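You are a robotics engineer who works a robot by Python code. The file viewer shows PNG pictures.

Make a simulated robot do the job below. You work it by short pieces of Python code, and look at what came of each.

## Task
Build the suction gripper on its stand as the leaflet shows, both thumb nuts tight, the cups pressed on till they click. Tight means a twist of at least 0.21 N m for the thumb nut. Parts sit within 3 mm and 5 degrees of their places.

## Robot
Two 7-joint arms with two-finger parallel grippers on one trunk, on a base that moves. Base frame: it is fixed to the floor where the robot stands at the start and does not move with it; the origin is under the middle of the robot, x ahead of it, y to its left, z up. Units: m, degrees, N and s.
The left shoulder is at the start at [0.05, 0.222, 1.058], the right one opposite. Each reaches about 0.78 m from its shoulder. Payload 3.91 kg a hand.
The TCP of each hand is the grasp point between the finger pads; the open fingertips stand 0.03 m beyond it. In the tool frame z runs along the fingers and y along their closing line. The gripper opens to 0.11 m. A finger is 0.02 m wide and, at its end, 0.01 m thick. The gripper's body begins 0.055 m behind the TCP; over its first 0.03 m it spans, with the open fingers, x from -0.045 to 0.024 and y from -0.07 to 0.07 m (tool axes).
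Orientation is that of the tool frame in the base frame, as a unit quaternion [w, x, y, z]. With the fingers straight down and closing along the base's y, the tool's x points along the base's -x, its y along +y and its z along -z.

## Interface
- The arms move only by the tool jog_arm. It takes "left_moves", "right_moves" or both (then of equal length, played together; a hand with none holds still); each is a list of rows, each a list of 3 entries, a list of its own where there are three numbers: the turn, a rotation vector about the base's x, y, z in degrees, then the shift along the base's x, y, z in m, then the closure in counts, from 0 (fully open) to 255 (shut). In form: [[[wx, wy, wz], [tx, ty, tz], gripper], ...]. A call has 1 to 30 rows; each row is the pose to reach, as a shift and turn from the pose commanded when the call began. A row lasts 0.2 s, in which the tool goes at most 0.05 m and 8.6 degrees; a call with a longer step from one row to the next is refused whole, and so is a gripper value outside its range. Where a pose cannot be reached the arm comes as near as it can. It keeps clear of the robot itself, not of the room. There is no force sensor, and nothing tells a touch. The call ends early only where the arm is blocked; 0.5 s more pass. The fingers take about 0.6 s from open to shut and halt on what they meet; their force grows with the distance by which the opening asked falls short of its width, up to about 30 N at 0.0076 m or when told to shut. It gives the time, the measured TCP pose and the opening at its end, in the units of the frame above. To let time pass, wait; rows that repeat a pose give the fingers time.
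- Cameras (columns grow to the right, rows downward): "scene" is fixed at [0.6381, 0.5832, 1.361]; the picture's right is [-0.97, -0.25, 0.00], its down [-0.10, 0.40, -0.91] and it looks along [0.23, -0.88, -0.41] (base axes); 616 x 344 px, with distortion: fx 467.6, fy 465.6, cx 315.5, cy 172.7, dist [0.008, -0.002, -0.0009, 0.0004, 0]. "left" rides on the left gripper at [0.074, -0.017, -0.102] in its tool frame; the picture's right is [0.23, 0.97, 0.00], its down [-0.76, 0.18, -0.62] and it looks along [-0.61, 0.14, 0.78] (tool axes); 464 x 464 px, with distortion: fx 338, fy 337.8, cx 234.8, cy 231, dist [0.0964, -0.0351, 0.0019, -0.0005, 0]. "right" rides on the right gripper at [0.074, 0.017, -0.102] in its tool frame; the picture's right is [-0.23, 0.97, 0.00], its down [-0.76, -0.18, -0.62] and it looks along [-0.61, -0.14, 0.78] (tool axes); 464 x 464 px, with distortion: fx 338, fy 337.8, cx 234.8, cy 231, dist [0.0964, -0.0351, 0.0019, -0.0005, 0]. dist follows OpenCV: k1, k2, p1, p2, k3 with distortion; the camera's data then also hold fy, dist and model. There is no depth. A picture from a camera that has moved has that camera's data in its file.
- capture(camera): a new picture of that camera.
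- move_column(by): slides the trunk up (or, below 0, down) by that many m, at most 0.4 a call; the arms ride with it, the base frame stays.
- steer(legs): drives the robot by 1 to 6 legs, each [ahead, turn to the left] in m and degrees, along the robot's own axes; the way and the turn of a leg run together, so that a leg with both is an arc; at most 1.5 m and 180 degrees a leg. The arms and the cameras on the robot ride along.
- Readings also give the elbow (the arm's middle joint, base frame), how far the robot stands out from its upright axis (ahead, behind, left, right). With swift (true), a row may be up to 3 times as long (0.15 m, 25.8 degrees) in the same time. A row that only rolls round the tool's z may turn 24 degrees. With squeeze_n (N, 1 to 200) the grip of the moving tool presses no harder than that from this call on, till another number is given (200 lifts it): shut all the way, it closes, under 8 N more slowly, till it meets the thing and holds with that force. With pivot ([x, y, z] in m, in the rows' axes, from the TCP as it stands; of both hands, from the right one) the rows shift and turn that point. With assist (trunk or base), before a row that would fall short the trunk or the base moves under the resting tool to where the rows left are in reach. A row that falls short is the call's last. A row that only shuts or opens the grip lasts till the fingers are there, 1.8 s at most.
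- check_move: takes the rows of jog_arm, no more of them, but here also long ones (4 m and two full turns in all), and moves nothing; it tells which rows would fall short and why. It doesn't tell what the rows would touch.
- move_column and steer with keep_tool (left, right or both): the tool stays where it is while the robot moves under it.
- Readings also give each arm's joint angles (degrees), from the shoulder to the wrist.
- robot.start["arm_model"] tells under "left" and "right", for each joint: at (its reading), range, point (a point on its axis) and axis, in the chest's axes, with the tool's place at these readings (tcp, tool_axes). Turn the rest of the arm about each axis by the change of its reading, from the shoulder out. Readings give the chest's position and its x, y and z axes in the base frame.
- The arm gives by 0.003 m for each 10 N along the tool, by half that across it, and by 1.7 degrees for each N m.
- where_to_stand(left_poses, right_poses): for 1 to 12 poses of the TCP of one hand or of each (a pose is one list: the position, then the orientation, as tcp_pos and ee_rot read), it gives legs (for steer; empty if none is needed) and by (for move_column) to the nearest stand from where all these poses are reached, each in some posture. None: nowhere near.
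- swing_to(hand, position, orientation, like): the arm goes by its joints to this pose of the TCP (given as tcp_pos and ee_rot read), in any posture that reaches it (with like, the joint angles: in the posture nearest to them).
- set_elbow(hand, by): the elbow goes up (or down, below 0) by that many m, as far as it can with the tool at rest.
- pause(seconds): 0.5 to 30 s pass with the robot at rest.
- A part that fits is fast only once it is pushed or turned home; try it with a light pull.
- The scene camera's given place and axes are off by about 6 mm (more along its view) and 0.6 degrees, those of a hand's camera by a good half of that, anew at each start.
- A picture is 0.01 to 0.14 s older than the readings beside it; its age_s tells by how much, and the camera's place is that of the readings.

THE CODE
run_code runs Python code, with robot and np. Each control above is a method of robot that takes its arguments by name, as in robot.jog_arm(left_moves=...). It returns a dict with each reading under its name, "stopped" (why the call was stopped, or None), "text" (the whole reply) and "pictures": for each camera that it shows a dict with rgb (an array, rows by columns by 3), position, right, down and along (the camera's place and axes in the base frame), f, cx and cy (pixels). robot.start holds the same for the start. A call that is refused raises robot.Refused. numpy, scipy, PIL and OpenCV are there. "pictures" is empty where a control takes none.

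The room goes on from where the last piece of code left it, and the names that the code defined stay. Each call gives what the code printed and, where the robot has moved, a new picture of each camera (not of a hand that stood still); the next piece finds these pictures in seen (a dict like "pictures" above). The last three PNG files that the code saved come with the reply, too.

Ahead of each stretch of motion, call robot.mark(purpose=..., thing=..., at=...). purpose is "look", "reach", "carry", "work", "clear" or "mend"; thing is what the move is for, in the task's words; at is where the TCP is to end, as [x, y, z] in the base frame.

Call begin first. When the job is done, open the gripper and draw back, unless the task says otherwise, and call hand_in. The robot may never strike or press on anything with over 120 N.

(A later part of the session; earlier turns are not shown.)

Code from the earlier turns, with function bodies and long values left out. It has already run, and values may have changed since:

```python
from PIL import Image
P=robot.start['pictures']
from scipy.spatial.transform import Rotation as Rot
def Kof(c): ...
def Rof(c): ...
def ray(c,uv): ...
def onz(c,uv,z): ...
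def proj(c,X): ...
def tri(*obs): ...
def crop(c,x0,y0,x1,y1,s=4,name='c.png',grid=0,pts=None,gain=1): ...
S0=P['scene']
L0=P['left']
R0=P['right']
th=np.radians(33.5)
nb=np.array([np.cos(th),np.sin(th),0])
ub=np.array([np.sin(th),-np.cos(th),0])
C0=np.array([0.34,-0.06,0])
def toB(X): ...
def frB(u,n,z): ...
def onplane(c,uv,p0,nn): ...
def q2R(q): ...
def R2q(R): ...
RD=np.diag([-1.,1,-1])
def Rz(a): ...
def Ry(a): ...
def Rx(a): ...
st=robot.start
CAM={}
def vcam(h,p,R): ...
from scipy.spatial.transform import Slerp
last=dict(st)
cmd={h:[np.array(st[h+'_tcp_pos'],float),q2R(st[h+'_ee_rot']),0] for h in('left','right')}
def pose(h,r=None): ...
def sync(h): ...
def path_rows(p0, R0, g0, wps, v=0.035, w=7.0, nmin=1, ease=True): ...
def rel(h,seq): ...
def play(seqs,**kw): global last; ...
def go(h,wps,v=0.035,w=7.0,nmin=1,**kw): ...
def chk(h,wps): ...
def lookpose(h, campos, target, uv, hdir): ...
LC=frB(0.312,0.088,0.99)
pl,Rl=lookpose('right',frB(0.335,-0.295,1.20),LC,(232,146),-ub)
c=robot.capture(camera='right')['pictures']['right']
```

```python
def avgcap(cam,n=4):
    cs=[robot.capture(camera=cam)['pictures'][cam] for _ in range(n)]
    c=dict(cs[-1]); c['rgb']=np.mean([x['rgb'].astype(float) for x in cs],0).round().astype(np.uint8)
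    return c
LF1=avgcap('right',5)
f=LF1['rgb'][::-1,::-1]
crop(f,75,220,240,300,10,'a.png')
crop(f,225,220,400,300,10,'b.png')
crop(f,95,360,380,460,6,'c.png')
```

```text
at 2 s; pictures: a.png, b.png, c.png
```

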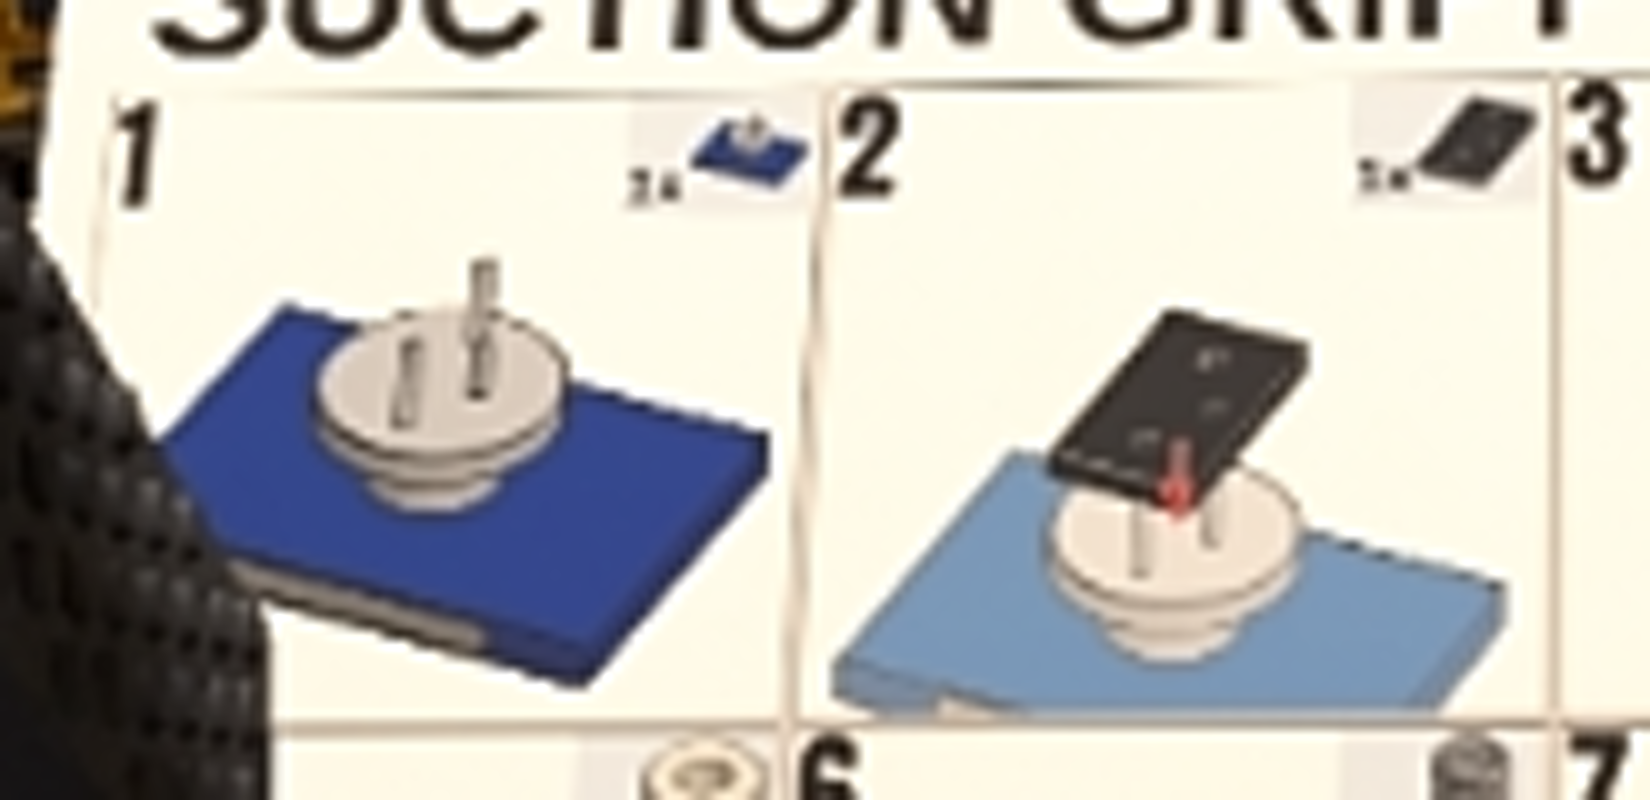

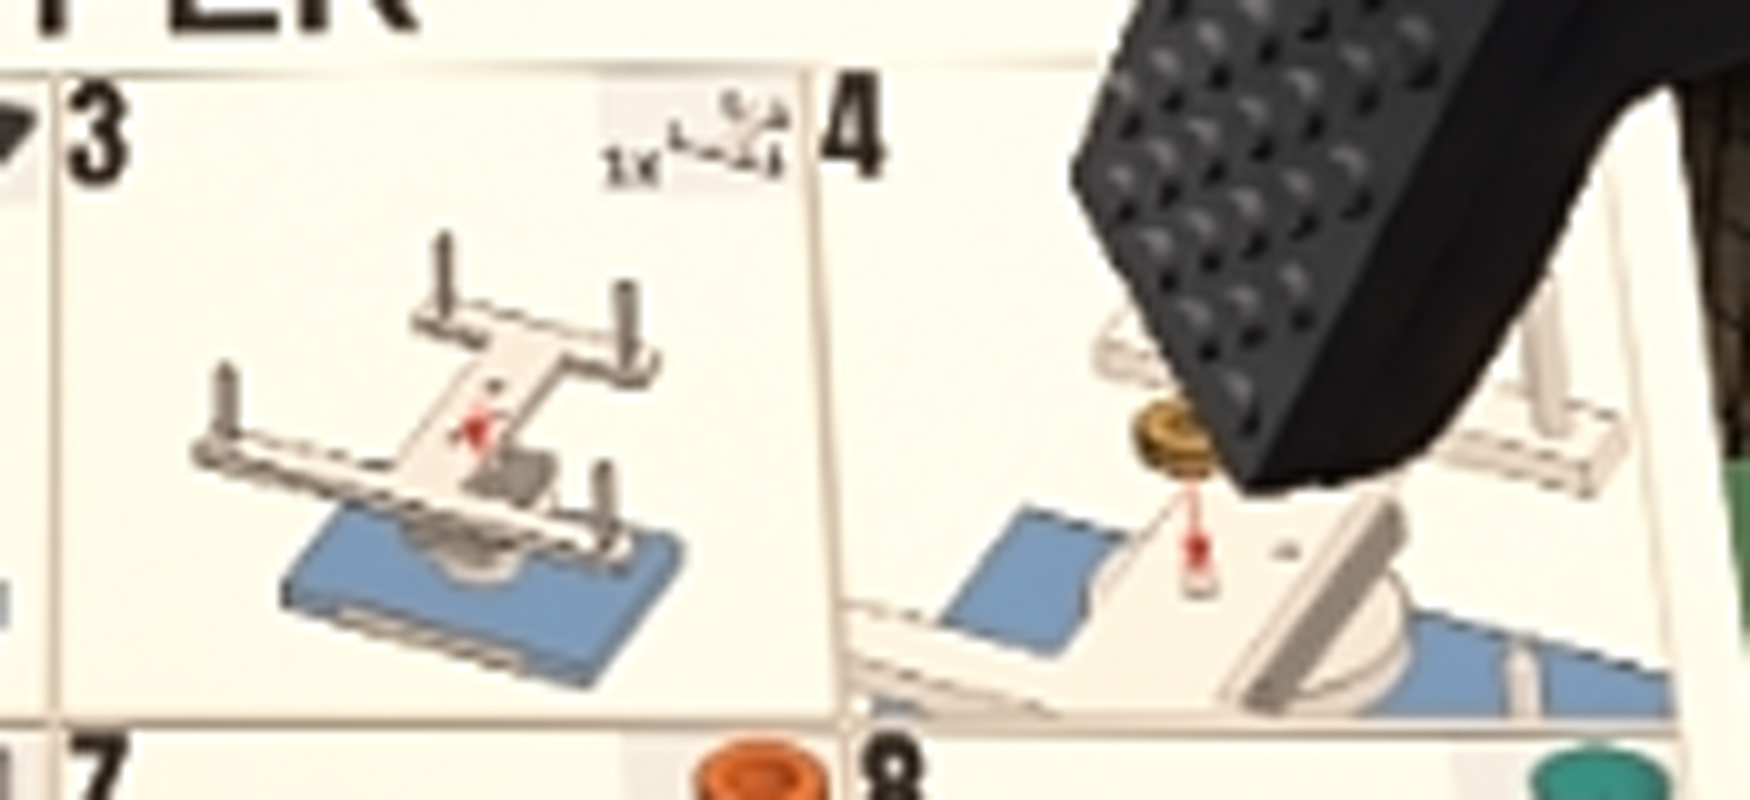

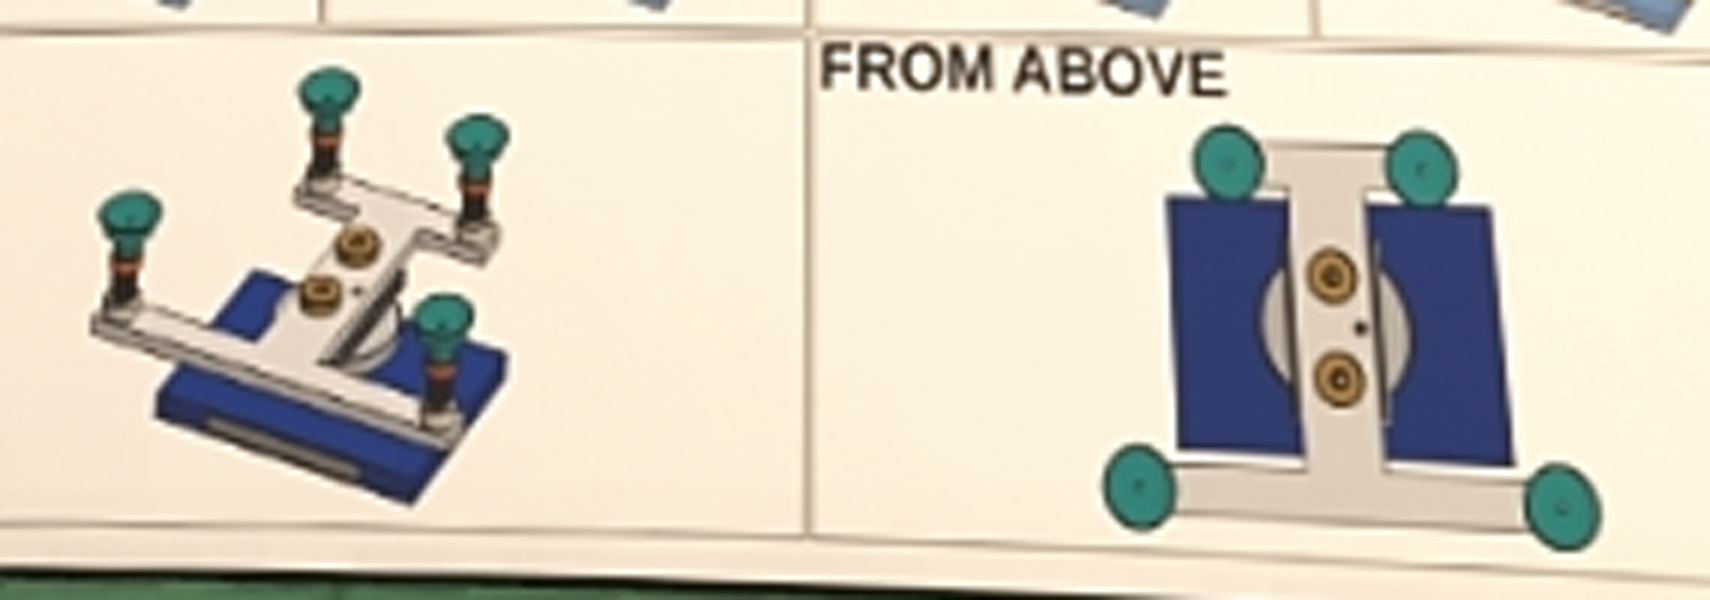

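```python
print(last['text'])
print('leaflet corners',[ (toB(a[0]),a[1]) for a in [tri((S0,(508,157)),(LF1,(463-82,463-(144+65)))),tri((S0,(555,287)),(LF1,(463-48,463-(144+310))))]])
def Rt(yaw,tilt=0,flip=0):
    # yaw: heading of the tool's -x in the bench frame (0: along n, -90: along u); tilt forward
    return Rz(33.5+yaw)@Ry(-tilt)@RD@Rz(flip)
def PQ(p,R): return [float(x) for x in p]+R2q(R)
def endpose(legs,x=0,y=0,a=0):
    a=np.radians(a)
    for d,t in legs:
        t=np.radians(t)
        if abs(t)<1e-6: x+=d*np.cos(a);y+=d*np.sin(a)
        else: x+=d/t*(np.sin(a+t)-np.sin(a)); y+=-d/t*(np.cos(a+t)-np.cos(a))
        a+=t
    b=toB([x,y,0]); return round(b[0],3),round(b[1],3),round(np.degrees(a)-33.5,1)
def wts(**kw):
    try:
        r=robot.where_to_stand(**kw); print(r['text'])
        if r.get('legs') is not None: print('   ->',endpose(r['legs']))
    except Exception as e: print('ERR',e)
wts(left_poses=[PQ(frB(.157,.33,.96),Rt(0))])
wts(left_poses=[PQ(frB(.9,.45,.89),Rt(0))])
wts(right_poses=[PQ(frB(.9,.45,.89),Rt(0))])
wts(left_poses=[PQ(frB(.75,.19,.89),Rt(0))])
wts(left_poses=[PQ(frB(.75,.19,.89),Rt(0)),PQ(frB(.157,.33,.96),Rt(0))])
wts(right_poses=[PQ(frB(.75,.19,.89),Rt(0))],left_poses=[PQ(frB(.157,.33,.96),Rt(0))])
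```

```text
time_s: 2.5
left_tcp_pos: [0.4389, 0.1534, 1.1677]
left_ee_rot: [0.001, 0.0, 1.0, 0.001]
left_opening: 0.1099
left_joint angles: [128.3, 27.6, -91.3, 72.2, -60.9, 115.1, -129.2]
left_elbow: [0.2648, 0.3421, 1.2291]
right_tcp_pos: [0.3741, -0.4289, 1.1633]
right_ee_rot: [0.308, -0.395, 0.862, 0.077]
right_opening: 0.1102
right_joint angles: [157.6, -0.9, 113.0, 88.9, 56.2, 94.4, 62.0]
right_elbow: [0.1728, -0.2367, 1.3288]
right joints allow a turn about the tool's z of: [120.0, -240.0]
trunk travel left (down, up): [-0.3, 0.182]
robot x, y, heading: [0.0002, -0.001, -0.2]
stands out: [0.488, 0.293, 0.406, 0.552]
chest position: [-0.0001, -0.001, 1.0584]
chest axes: [[1.0, 0.0, 0.0001], [0.0, 1.0, 0.0001], [-0.0001, -0.0001, 1.0]]
leaflet corners [(array([0.1034, 0.1614, 1.1165]), [0.0016, 0.0016]), (array([0.1031, 0.0147, 0.8606]), [0.0003, 0.0003])]
legs: [[0.0, -63.4], [0.3354, 0.0], [0.0, 48.4]]
by: 0.0
   -> (np.float64(0.095), np.float64(-0.291), np.float64(-48.5))
legs: [[0.0, -59.7], [1.0419, 0.0], [0.0, -0.3]]
by: 0.0
   -> (np.float64(0.803), np.float64(-0.309), np.float64(-93.5))
legs: [[0.0, -59.7], [1.0419, 0.0], [0.0, 149.7]]
by: 0.0
   -> (np.float64(0.803), np.float64(-0.309), np.float64(56.5))
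legs: [[0.0, -60.9], [0.7722, 0.0], [0.0, 45.9]]
by: 0.0
   -> (np.float64(0.532), np.float64(-0.31), np.float64(-48.5))
legs: [[0.0, -60.3], [0.6047, 0.0], [0.0, 30.3]]
by: 0.0
   -> (np.float64(0.366), np.float64(-0.29), np.float64(-63.5))
legs: [[0.0, -60.3], [0.6047, 0.0], [0.0, 75.3]]
by: 0.0
   -> (np.float64(0.366), np.float64(-0.29), np.float64(-18.5))
at 2 s; pictures: scene
```

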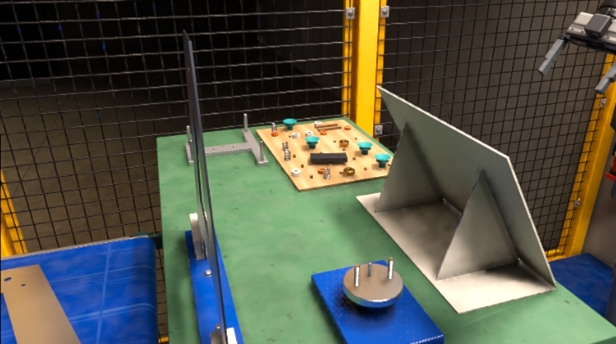

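```python
from scipy.optimize import least_squares
AM=st['arm_model']
def fk(h,q):
    m=AM[h]; R=np.eye(3); t=np.zeros(3); pts=[]
    for i in range(7):
        a=np.array(m['axis'][i]); a=a/np.linalg.norm(a); p=np.array(m['point'][i]); pts.append(R@p+t)
        Ri=Rot.from_rotvec(a*np.radians(q[i]-m['at'][i])).as_matrix()
        t=R@(p-Ri@p)+t; R=R@Ri
    return R@np.array(m['tcp'])+t, R@np.array(m['tool_axes']).T, np.array(pts)
def ik(h,p,R,q0,w=0.002):
    rg=np.array(AM[h]['range']); q0=np.clip(np.array(q0,float),rg[:,0]+.5,rg[:,1]-.5)
    def f(q):
        a,B,_=fk(h,q); return np.r_[(a-p)*100,Rot.from_matrix(B@R.T).as_rotvec()*20,w*(q-q0)]
    s=least_squares(f,q0,bounds=(rg[:,0],rg[:,1])); return s.x,np.abs(s.fun[:6]).max()
print(fk('right',last['right_joint angles'])[0]+last['chest position'])
Rtuck=Rz(40)@RD; ptuck=np.array([0.16,-0.44,0.98])
q=last['right_joint angles']
for p,R,g in path_rows(*cmd['right'],[(ptuck,Rtuck,0)]):
    q,e=ik('right',p-np.array(last['chest position']),R,q); print(q.round(0),round(e,3),fk('right',q)[2][3].round(2))
r=chk('right',[(ptuck,Rtuck,0)])
# left arm from its pose now to the carrying pose, in the chest's frame
q=last['left_joint angles']; p0,R0_,_=fk('left',q)
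for p,R,g in path_rows(p0,R0_,0,[(np.array([0.36,0.45,0.03]),Rz(-30+180-0)@RD@np.eye(3) if False else Rz(170)@RD,0)]): pass
print(Rot.from_matrix(R0_@RD.T).as_rotvec(degrees=True))
for yaw,pp in [(30,(0.42,.25,.09)),(70,(0.39,.35,.06)),(120,(0.34,.45,.02)),(170,(0.28,.54,-.04)),(220,(0.22,.61,-.10)),(270,(0.15,.66,-.15))]:
    q,e=ik('left',np.array(pp),Rz(yaw)@RD,q); print(yaw,q.round(0),round(e,3),fk('left',q)[2][3].round(2))
```

```text
[ 0.3746 -0.4298  1.1633]
[158.  -2. 112.  92.  55.  94.  61.] 0.0 [ 0.17 -0.23  0.27]
[158.  -4. 110.  97.  51.  91.  57.] 0.0 [ 0.17 -0.22  0.27]
[157.  -6. 108. 103.  48.  88.  54.] 0.0 [ 0.17 -0.21  0.27]
[157.  -8. 107. 108.  46.  85.  52.] 0.0 [ 0.17 -0.2   0.27]
[156.  -9. 105. 113.  43.  81.  49.] 0.0 [ 0.18 -0.19  0.27]
[155. -10. 103. 118.  41.  77.  46.] 0.0 [ 0.18 -0.19  0.27]
[154. -11. 102. 123.  40.  72.  44.] 0.0 [ 0.18 -0.19  0.26]
[152. -11. 101. 127.  39.  66.  41.] 0.0 [ 0.19 -0.19  0.26]
[151. -10. 100. 132.  38.  60.  39.] 0.0 [ 0.2  -0.19  0.26]
[150. -10.  99. 134.  38.  57.  38.] 0.0 [ 0.2  -0.19  0.26]
every row is in reach
[ 0.0033 -0.0204 -0.0165]
30 [ 132.   44.  -97.   83.  -62.  115. -106.] 0.0 [0.22 0.41 0.15]
70 [ 139.   60. -108.   90.  -65.  115.  -78.] 0.0 [0.16 0.47 0.12]
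120 [ 165.   75. -137.   95.  -72.  115.  -43.] 0.002 [0.09 0.51 0.08]
170 [ 170.   86. -147.   86.  -86.  115.  -12.] 4.977 [0.07 0.52 0.03]
220 [113. 109. -87.  93. -97. 115.  22.] 0.002 [-0.02  0.51 -0.03]
270 [ 114.  119.  -91.   87. -103.  110.   56.] 0.0 [-0.07  0.49 -0.05]
at 2 s; pictures: scene
```

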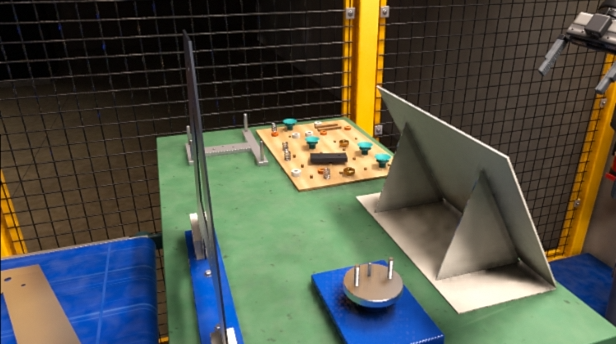

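```python
def chestpt(u,n,z,bu,bn=-0.315,cz=1.24): return np.array([u-bu,n-bn,z-cz])
RS=Rz(270)@RD
for name,pp in dict(high=chestpt(.2,.36,1.25,.03),carry=chestpt(.2,.33,1.08,.03),farR=chestpt(.207,.415,.96,.03),frontL=chestpt(.05,.245,.96,.03),frontR=chestpt(.264,.245,.96,.03),near=chestpt(.7,.05,.89,.55),farb=chestpt(1.05,.28,.89,.65),H=chestpt(.9,.44,.89,.76)).items():
    for q0 in ([-10,120,-90,80,0,70,0],):
        q,e=ik('left',pp,RS,q0); print(name,pp,q.round(0),round(e,3),fk('left',q)[2][3].round(2))
qa=np.array(last['left_joint angles']); qb,_=ik('left',chestpt(.2,.36,1.25,.03),RS,[-10,120,-90,80,0,70,0])
for s in np.linspace(0,1,9):
    p,R,pts=fk('left',qa+(qb-qa)*s); print(round(s,2),p.round(2),R[:,2].round(2),pts[3].round(2))
```

```text
high [0.17  0.675 0.01 ] [ -8. 147. -71.  67.  -3.  79.  17.] 0.001 [0.09 0.4  0.24]
carry [ 0.17   0.645 -0.16 ] [-17. 141. -70.  91.   5.  48.  12.] 0.001 [0.12 0.42 0.21]
farR [ 0.177  0.73  -0.28 ] [-29. 111. -53.  58.  -8.  51.  18.] 0.001 [0.11 0.5  0.08]
frontL [ 0.02  0.56 -0.28] [  5. 131. -98. 114.   2.  17.  -6.] 0.001 [0.03 0.46 0.18]
frontR [ 0.234  0.56  -0.28 ] [-35. 138. -48. 103.   9.  24.  21.] 0.001 [0.18 0.43 0.16]
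near [ 0.15   0.365 -0.35 ] [-38. 121. -36. 140.  23. -28.   5.] 0.003 [0.15 0.48 0.1 ]
farb [ 0.4    0.595 -0.35 ] [ 60.  72. -82.  56. -86.  68.  73.] 0.002 [ 0.15  0.5  -0.05]
H [ 0.14   0.755 -0.35 ] [  8.  91. -69.  40. -35.  56.  22.] 0.002 [ 0.06  0.52 -0.01]
0.0 [0.44 0.15 0.11] [ 0.  0. -1.] [0.26 0.34 0.17]
0.12 [0.46 0.22 0.01] [-0.25 -0.33 -0.91] [0.27 0.41 0.08]
0.25 [ 0.45  0.3  -0.08] [-0.33 -0.6  -0.72] [0.23 0.46 0.01]
0.38 [ 0.4   0.38 -0.16] [-0.24 -0.79 -0.57] [ 0.16  0.5  -0.02]
0.5 [ 0.32  0.46 -0.21] [-0.06 -0.84 -0.53] [ 0.08  0.52 -0.01]
0.62 [ 0.24  0.54 -0.21] [ 0.11 -0.77 -0.63] [0.02 0.52 0.03]
0.75 [ 0.17  0.61 -0.17] [ 0.17 -0.58 -0.8 ] [0.   0.5  0.11]
0.88 [ 0.14  0.66 -0.08] [ 0.12 -0.3  -0.94] [0.03 0.46 0.18]
1.0 [0.17 0.68 0.01] [ 0. -0. -1.] [0.09 0.4  0.24]
at 2 s; pictures: none, as the robot has not moved
```

```python
ptuck=np.array([0.16,-0.42,0.96])
robot.mark(purpose='clear',thing='right arm drawn in from the leaflet',at=[float(x) for x in ptuck])
r=go('right',[(ptuck,Rtuck,0)],v=0.045,w=8)
robot.mark(purpose='reach',thing='black plate',at=[0.82,-0.57,1.08])
last=robot.move_column(by=0.18); print(last['text'])
```

```text
right tcp [ 0.159  -0.42    0.9607] err mm [-1.   0.   0.7] rot err [0.11 0.04 0.13] open 0.1102 J [145.0, -11.7, 99.6, 138.7, 45.6, 56.2, 32.0]
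time_s: 7.6
left_tcp_pos: [0.4402, 0.1541, 1.3488]
left_ee_rot: [0.001, 0.0, 1.0, 0.001]
left_opening: 0.1099
left_joint angles: [128.5, 27.6, -91.5, 72.2, -60.8, 115.1, -129.2]
left_elbow: [0.2609, 0.3413, 1.4068]
right_tcp_pos: [0.1584, -0.4192, 1.1385]
right_ee_rot: [0.0, -0.343, 0.939, 0.001]
right_opening: 0.1102
right_joint angles: [145.3, -11.8, 99.7, 138.7, 45.3, 56.1, 32.3]
right_elbow: [0.2205, -0.1808, 1.4784]
trunk travel left (down, up): [-0.48, 0.002]
robot x, y, heading: [0.0002, -0.001, -0.2]
stands out: [0.488, 0.293, 0.406, 0.481]
chest position: [0.0002, -0.0004, 1.2376]
chest axes: [[1.0, 0.0, -0.0001], [0.0, 1.0, 0.0], [0.0001, 0.0, 1.0]]
at 8 s; pictures: scene, right, left
```

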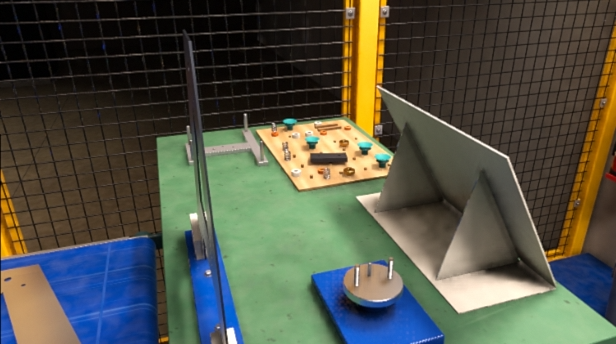

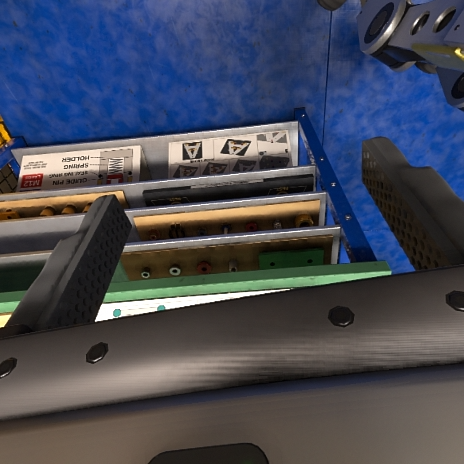

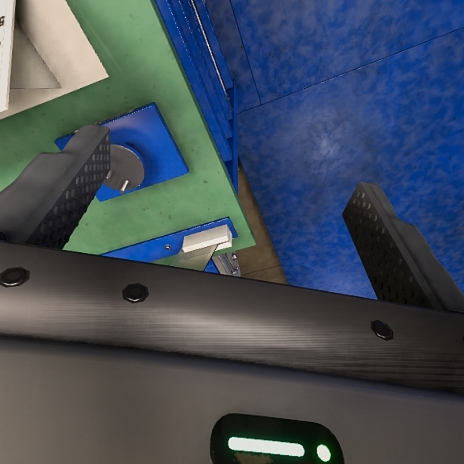

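```python
R1=seen['right'];L1=seen['left']
crop(R1,250,80,420,300,5,'a.png',grid=20)
crop(L1,0,0,280,290,4,'b.png',grid=20)
for uv in [(296,108),(303,107),(8,140)]: print('leg foot',toB(onz(R1,uv,0)))
for uv in [(391,270),(200,288),(10,312)]: print('edge',toB(onz(R1,uv,0.86)))
for uv in [(152,0),(255,245)]: print('edge L',toB(onz(L1,uv,0.86)))
print(tri((L0,(67.5,116.3)),(L1,(108,77.5))))
```

```text
leg foot [0.0185 0.0176 0.    ]
leg foot [-0.0063  0.0172  0.    ]
leg foot [1.0941 0.0237 0.    ]
edge [-0.0064 -0.019   0.86  ]
edge [ 0.2968 -0.0108  0.86  ]
edge [0.6237 0.0058 0.86  ]
edge L [-0.0222  0.1401  0.86  ]
edge L [-0.0161  0.6276  0.86  ]
(array([ 0.5718, -0.0325,  0.8351]), [0.0002, 0.0002])
at 8 s; pictures: a.png, b.png
```

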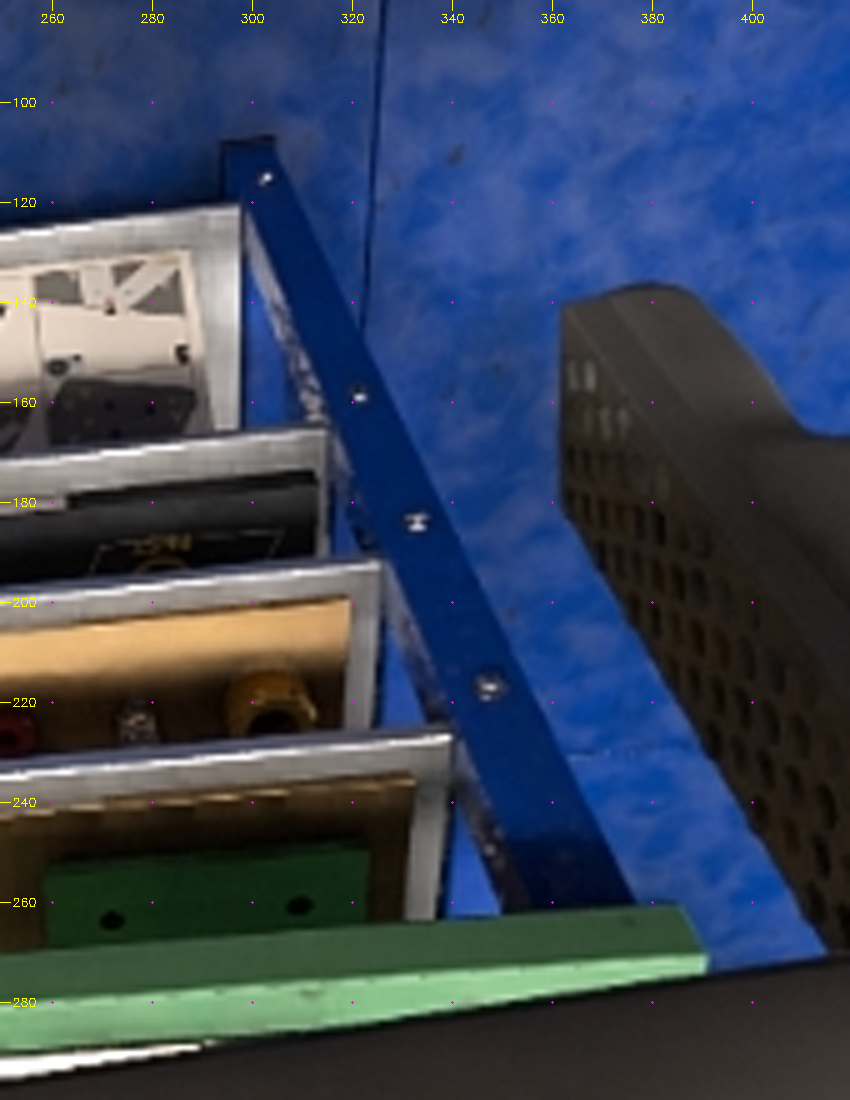

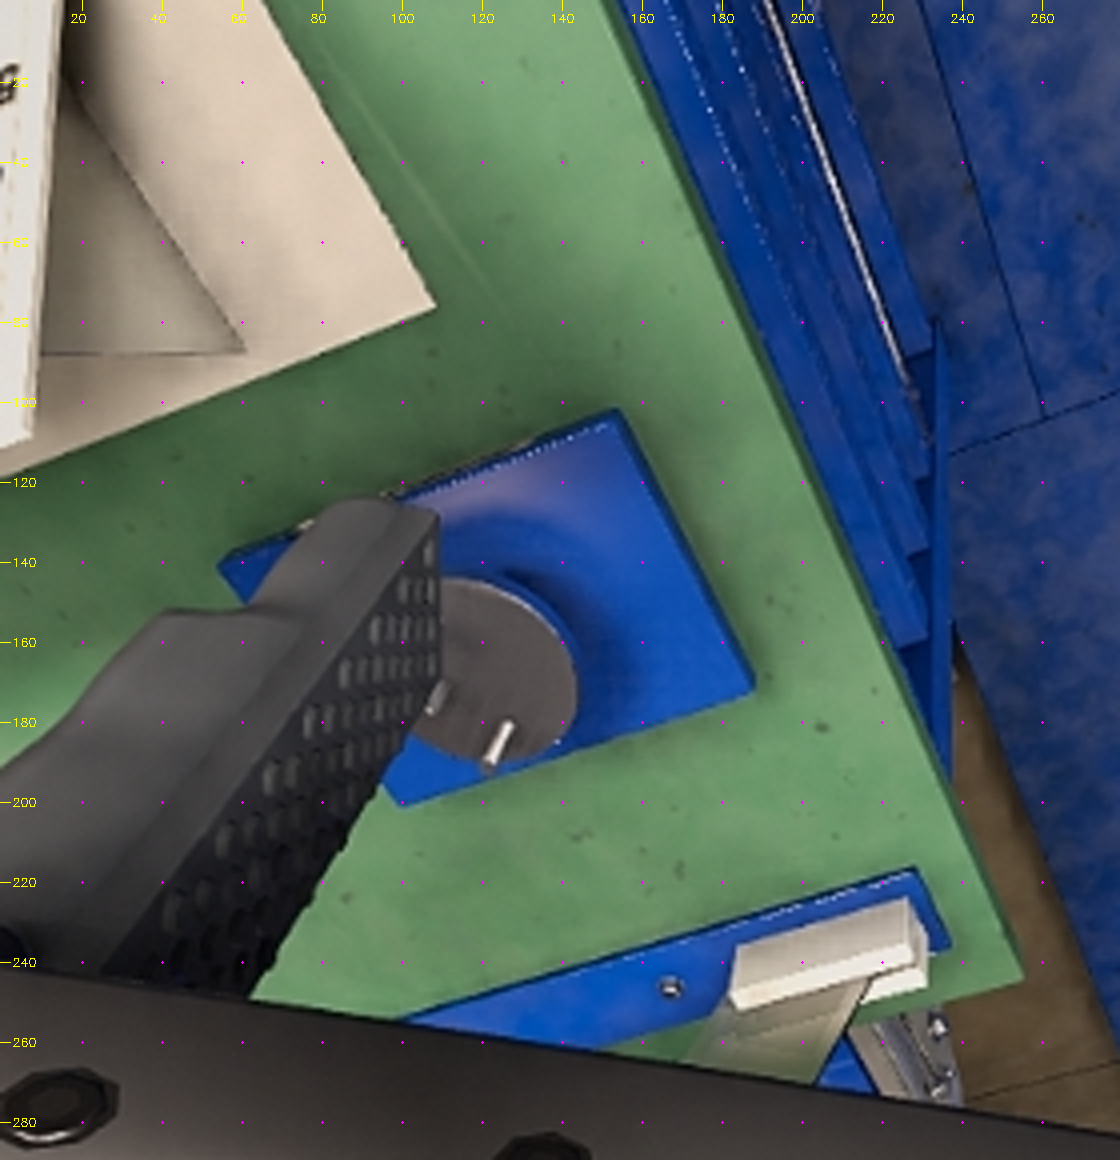

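```python
legs=[[0,-89.5],[0.255,33]]
print(endpose(legs,0,-0.001,0))
last=robot.steer(legs=legs); print(last['text'])
def basepose():
    ax=np.array(last['chest axes']); x,y,a=last['robot x, y, heading']; cp=toB(last['chest position'])
    return cp,np.degrees(np.arctan2(ax[0][1],ax[0][0]))+56.5,toB([x,y,0])[:2],a+56.5
print(basepose())
```

```text
(np.float64(0.004), np.float64(-0.322), np.float64(-90.0))
time_s: 13.7
left_tcp_pos: [0.4426, -0.525, 1.3477]
left_ee_rot: [0.0, 0.476, 0.879, 0.0]
left_opening: 0.1099
left_joint angles: [128.4, 27.6, -91.3, 72.1, -60.8, 115.2, -129.2]
left_elbow: [0.5031, -0.2748, 1.4032]
right_tcp_pos: [-0.1928, -0.6042, 1.1389]
right_ee_rot: [0.0, 0.147, 0.989, -0.001]
right_opening: 0.1102
right_joint angles: [145.2, -11.9, 99.6, 138.6, 45.2, 56.3, 32.3]
right_elbow: [0.0404, -0.5249, 1.4774]
trunk travel left (down, up): [-0.48, 0.003]
robot x, y, heading: [0.0739, -0.2409, -56.8]
stands out: [0.488, 0.293, 0.406, 0.481]
chest position: [0.0729, -0.2409, 1.2372]
chest axes: [[0.546, -0.8378, -0.0003], [0.8378, 0.546, 0.0], [0.0002, -0.0003, 1.0]]
(array([ 0.0034, -0.3226,  1.2372]), np.float64(-0.40743710971518965), array([ 0.004 , -0.3217]), -0.29999999999999716)
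at 14 s; pictures: scene, right, left
```

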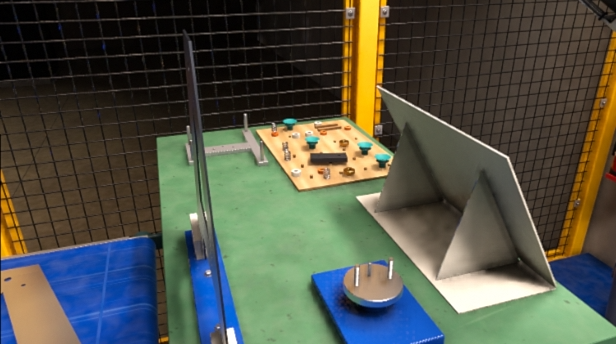

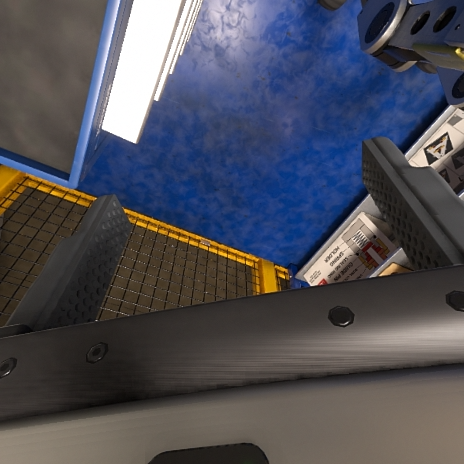

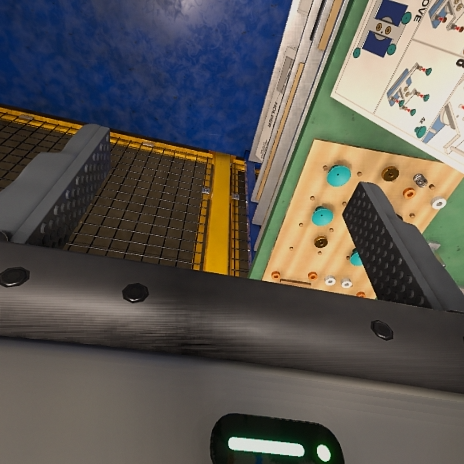

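```python
R2=seen['right'];L2=seen['left']; S1=seen['scene']
print(toB(R2['position']),toB(last['right_tcp_pos']))
for z in (1.0,0.9,0.8,0.7): print(z,toB(onz(R2,(77,187),z)),toB(onz(R2,(130,0),z)))
for z in (0.1,0.2): print(z,toB(onz(R2,(201,0),z)),toB(onz(R2,(175,68),z)))
for uv in [(20,175),(150,214),(260,255)]: print('fence',toB(onz(R2,uv,0.0)),toB(onz(R2,uv,0.1)))
for uv in [(0,108),(215,150)]: print('fence',toB(onz(L2,uv,0.0)))
crop(S1,500,0,616,344,3,'a.png',gain=1.6,grid=20)
crop(L2,260,0,464,310,4,'b.png',grid=20)
```

```text
[ 0.0938 -0.7776  1.2415] [ 0.1597 -0.7447  1.1389]
1.0 [ 0.282  -0.8265  1.    ] [ 0.1401 -0.8215  1.    ]
0.9 [ 0.3599 -0.8467  0.9   ] [ 0.1593 -0.8397  0.9   ]
0.8 [ 0.4378 -0.8669  0.8   ] [ 0.1785 -0.8578  0.8   ]
0.7 [ 0.5157 -0.8871  0.7   ] [ 0.1977 -0.876   0.7   ]
0.1 [ 0.2245 -0.8133  0.1   ] [ 0.4153 -0.8202  0.1   ]
0.2 [ 0.213  -0.8102  0.2   ] [ 0.3872 -0.8164  0.2   ]
fence [ 1.1045 -1.2367  0.    ] [ 1.0231 -1.1997  0.1   ]
fence [ 1.0607 -0.7179  0.    ] [ 0.9829 -0.7227  0.1   ]
fence [ 1.0597 -0.153   0.    ] [ 0.9819 -0.2033  0.1   ]
fence [ 1.0787 -1.0161  0.    ]
fence [ 1.054  -0.1245  0.    ]
at 14 s; pictures: a.png, b.png
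```

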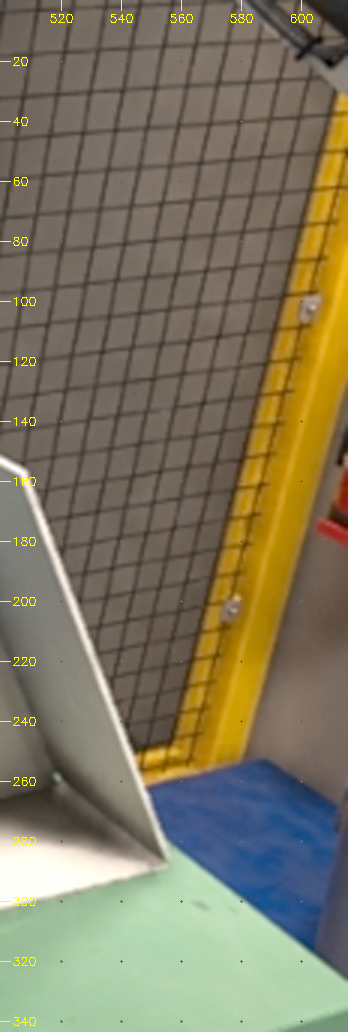

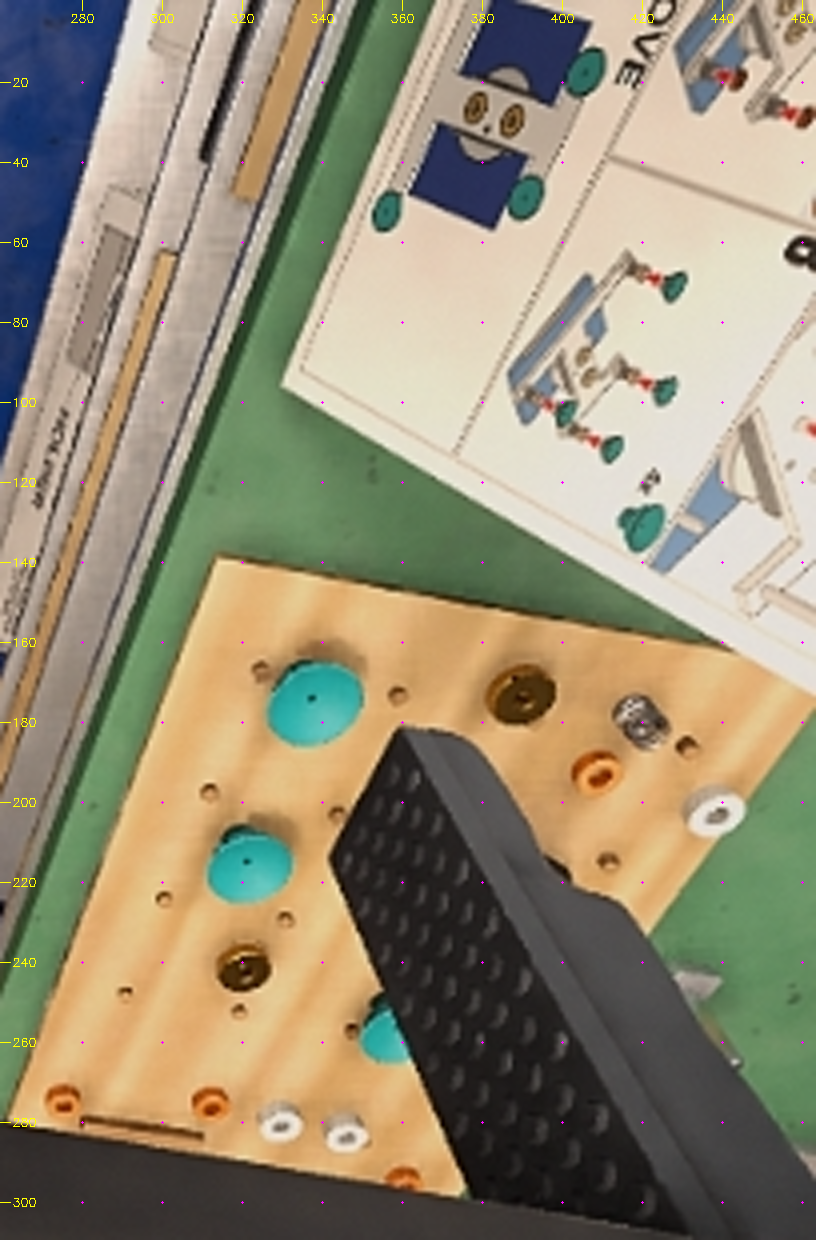

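```python
def RW(yaw=0,tilt=0):
    # working pose: fingers down, camera on the far side (+n); yaw about the vertical
    return Rz(33.5+180+yaw)@RD@Ry(tilt)
print(RW())
def tochest(p,R):
    A=np.array(last['chest axes']).T; return A.T@(p-np.array(last['chest position'])),A.T@R
pt=frB(0.17,0.33,1.22)
qb,e=ik('left',*tochest(pt,RW()),[-10,120,-90,80,0,70,0]); print(qb,e)
robot.mark(purpose='reach',thing='black plate',at=[0.82,-0.57,1.08])
try:
    last=robot.swing_to(hand='left',position=[float(x) for x in pt],orientation=R2q(RW()),like=[float(x) for x in qb]); print(last['text'])
except robot.Refused as ex: print('refused',ex)
```

```text
[[ 0.8339  0.5519  0.    ]
 [ 0.5519 -0.8339  0.    ]
 [ 0.      0.     -1.    ]]
[  3.797  147.     -65.6655  78.7398 -17.2848  72.8124  26.8003] 0.0015696702086466792
time_s: 18.4
left_tcp_pos: [0.7089, -0.0198, 1.2184]
left_ee_rot: [-0.003, 0.958, 0.288, -0.001]
left_opening: 0.1099
left_joint angles: [5.2, 146.2, -64.5, 78.5, -19.6, 73.6, 28.4]
left_elbow: [0.4303, -0.0512, 1.4727]
right_tcp_pos: [-0.1925, -0.6044, 1.1391]
right_ee_rot: [0.0, 0.147, 0.989, -0.001]
right_opening: 0.1102
right_joint angles: [145.1, -12.0, 99.4, 138.6, 45.3, 56.5, 32.3]
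right_elbow: [0.0414, -0.5272, 1.4741]
trunk travel left (down, up): [-0.48, 0.003]
robot x, y, heading: [0.0741, -0.2412, -56.8]
stands out: [0.293, 0.293, 0.755, 0.481]
chest position: [0.073, -0.241, 1.2369]
chest axes: [[0.5463, -0.8376, -0.0001], [0.8376, 0.5463, -0.0001], [0.0002, 0.0, 1.0]]
at 18 s; pictures: scene, left
```

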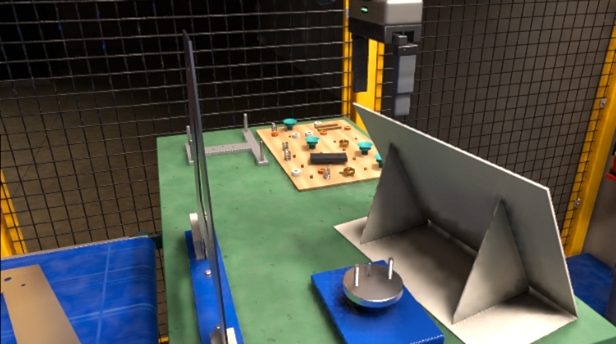

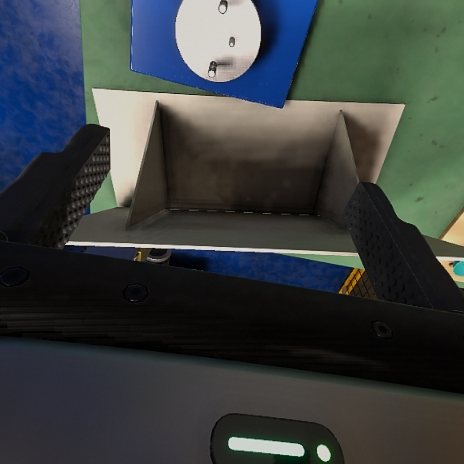

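```python
S2=avgcap('scene',4); L3=avgcap('left',3)
crop(S2,300,80,616,344,5,'a.png',grid=20)
crop(L3,50,0,464,280,4,'b.png',grid=20)
d=np.abs(S2['rgb'].astype(int)-S1['rgb'].astype(int)).clip(0,85)*3
crop(d.astype(np.uint8),140,80,616,344,3,'c.png')
```

```text
at 18 s; pictures: a.png, b.png, c.png
```

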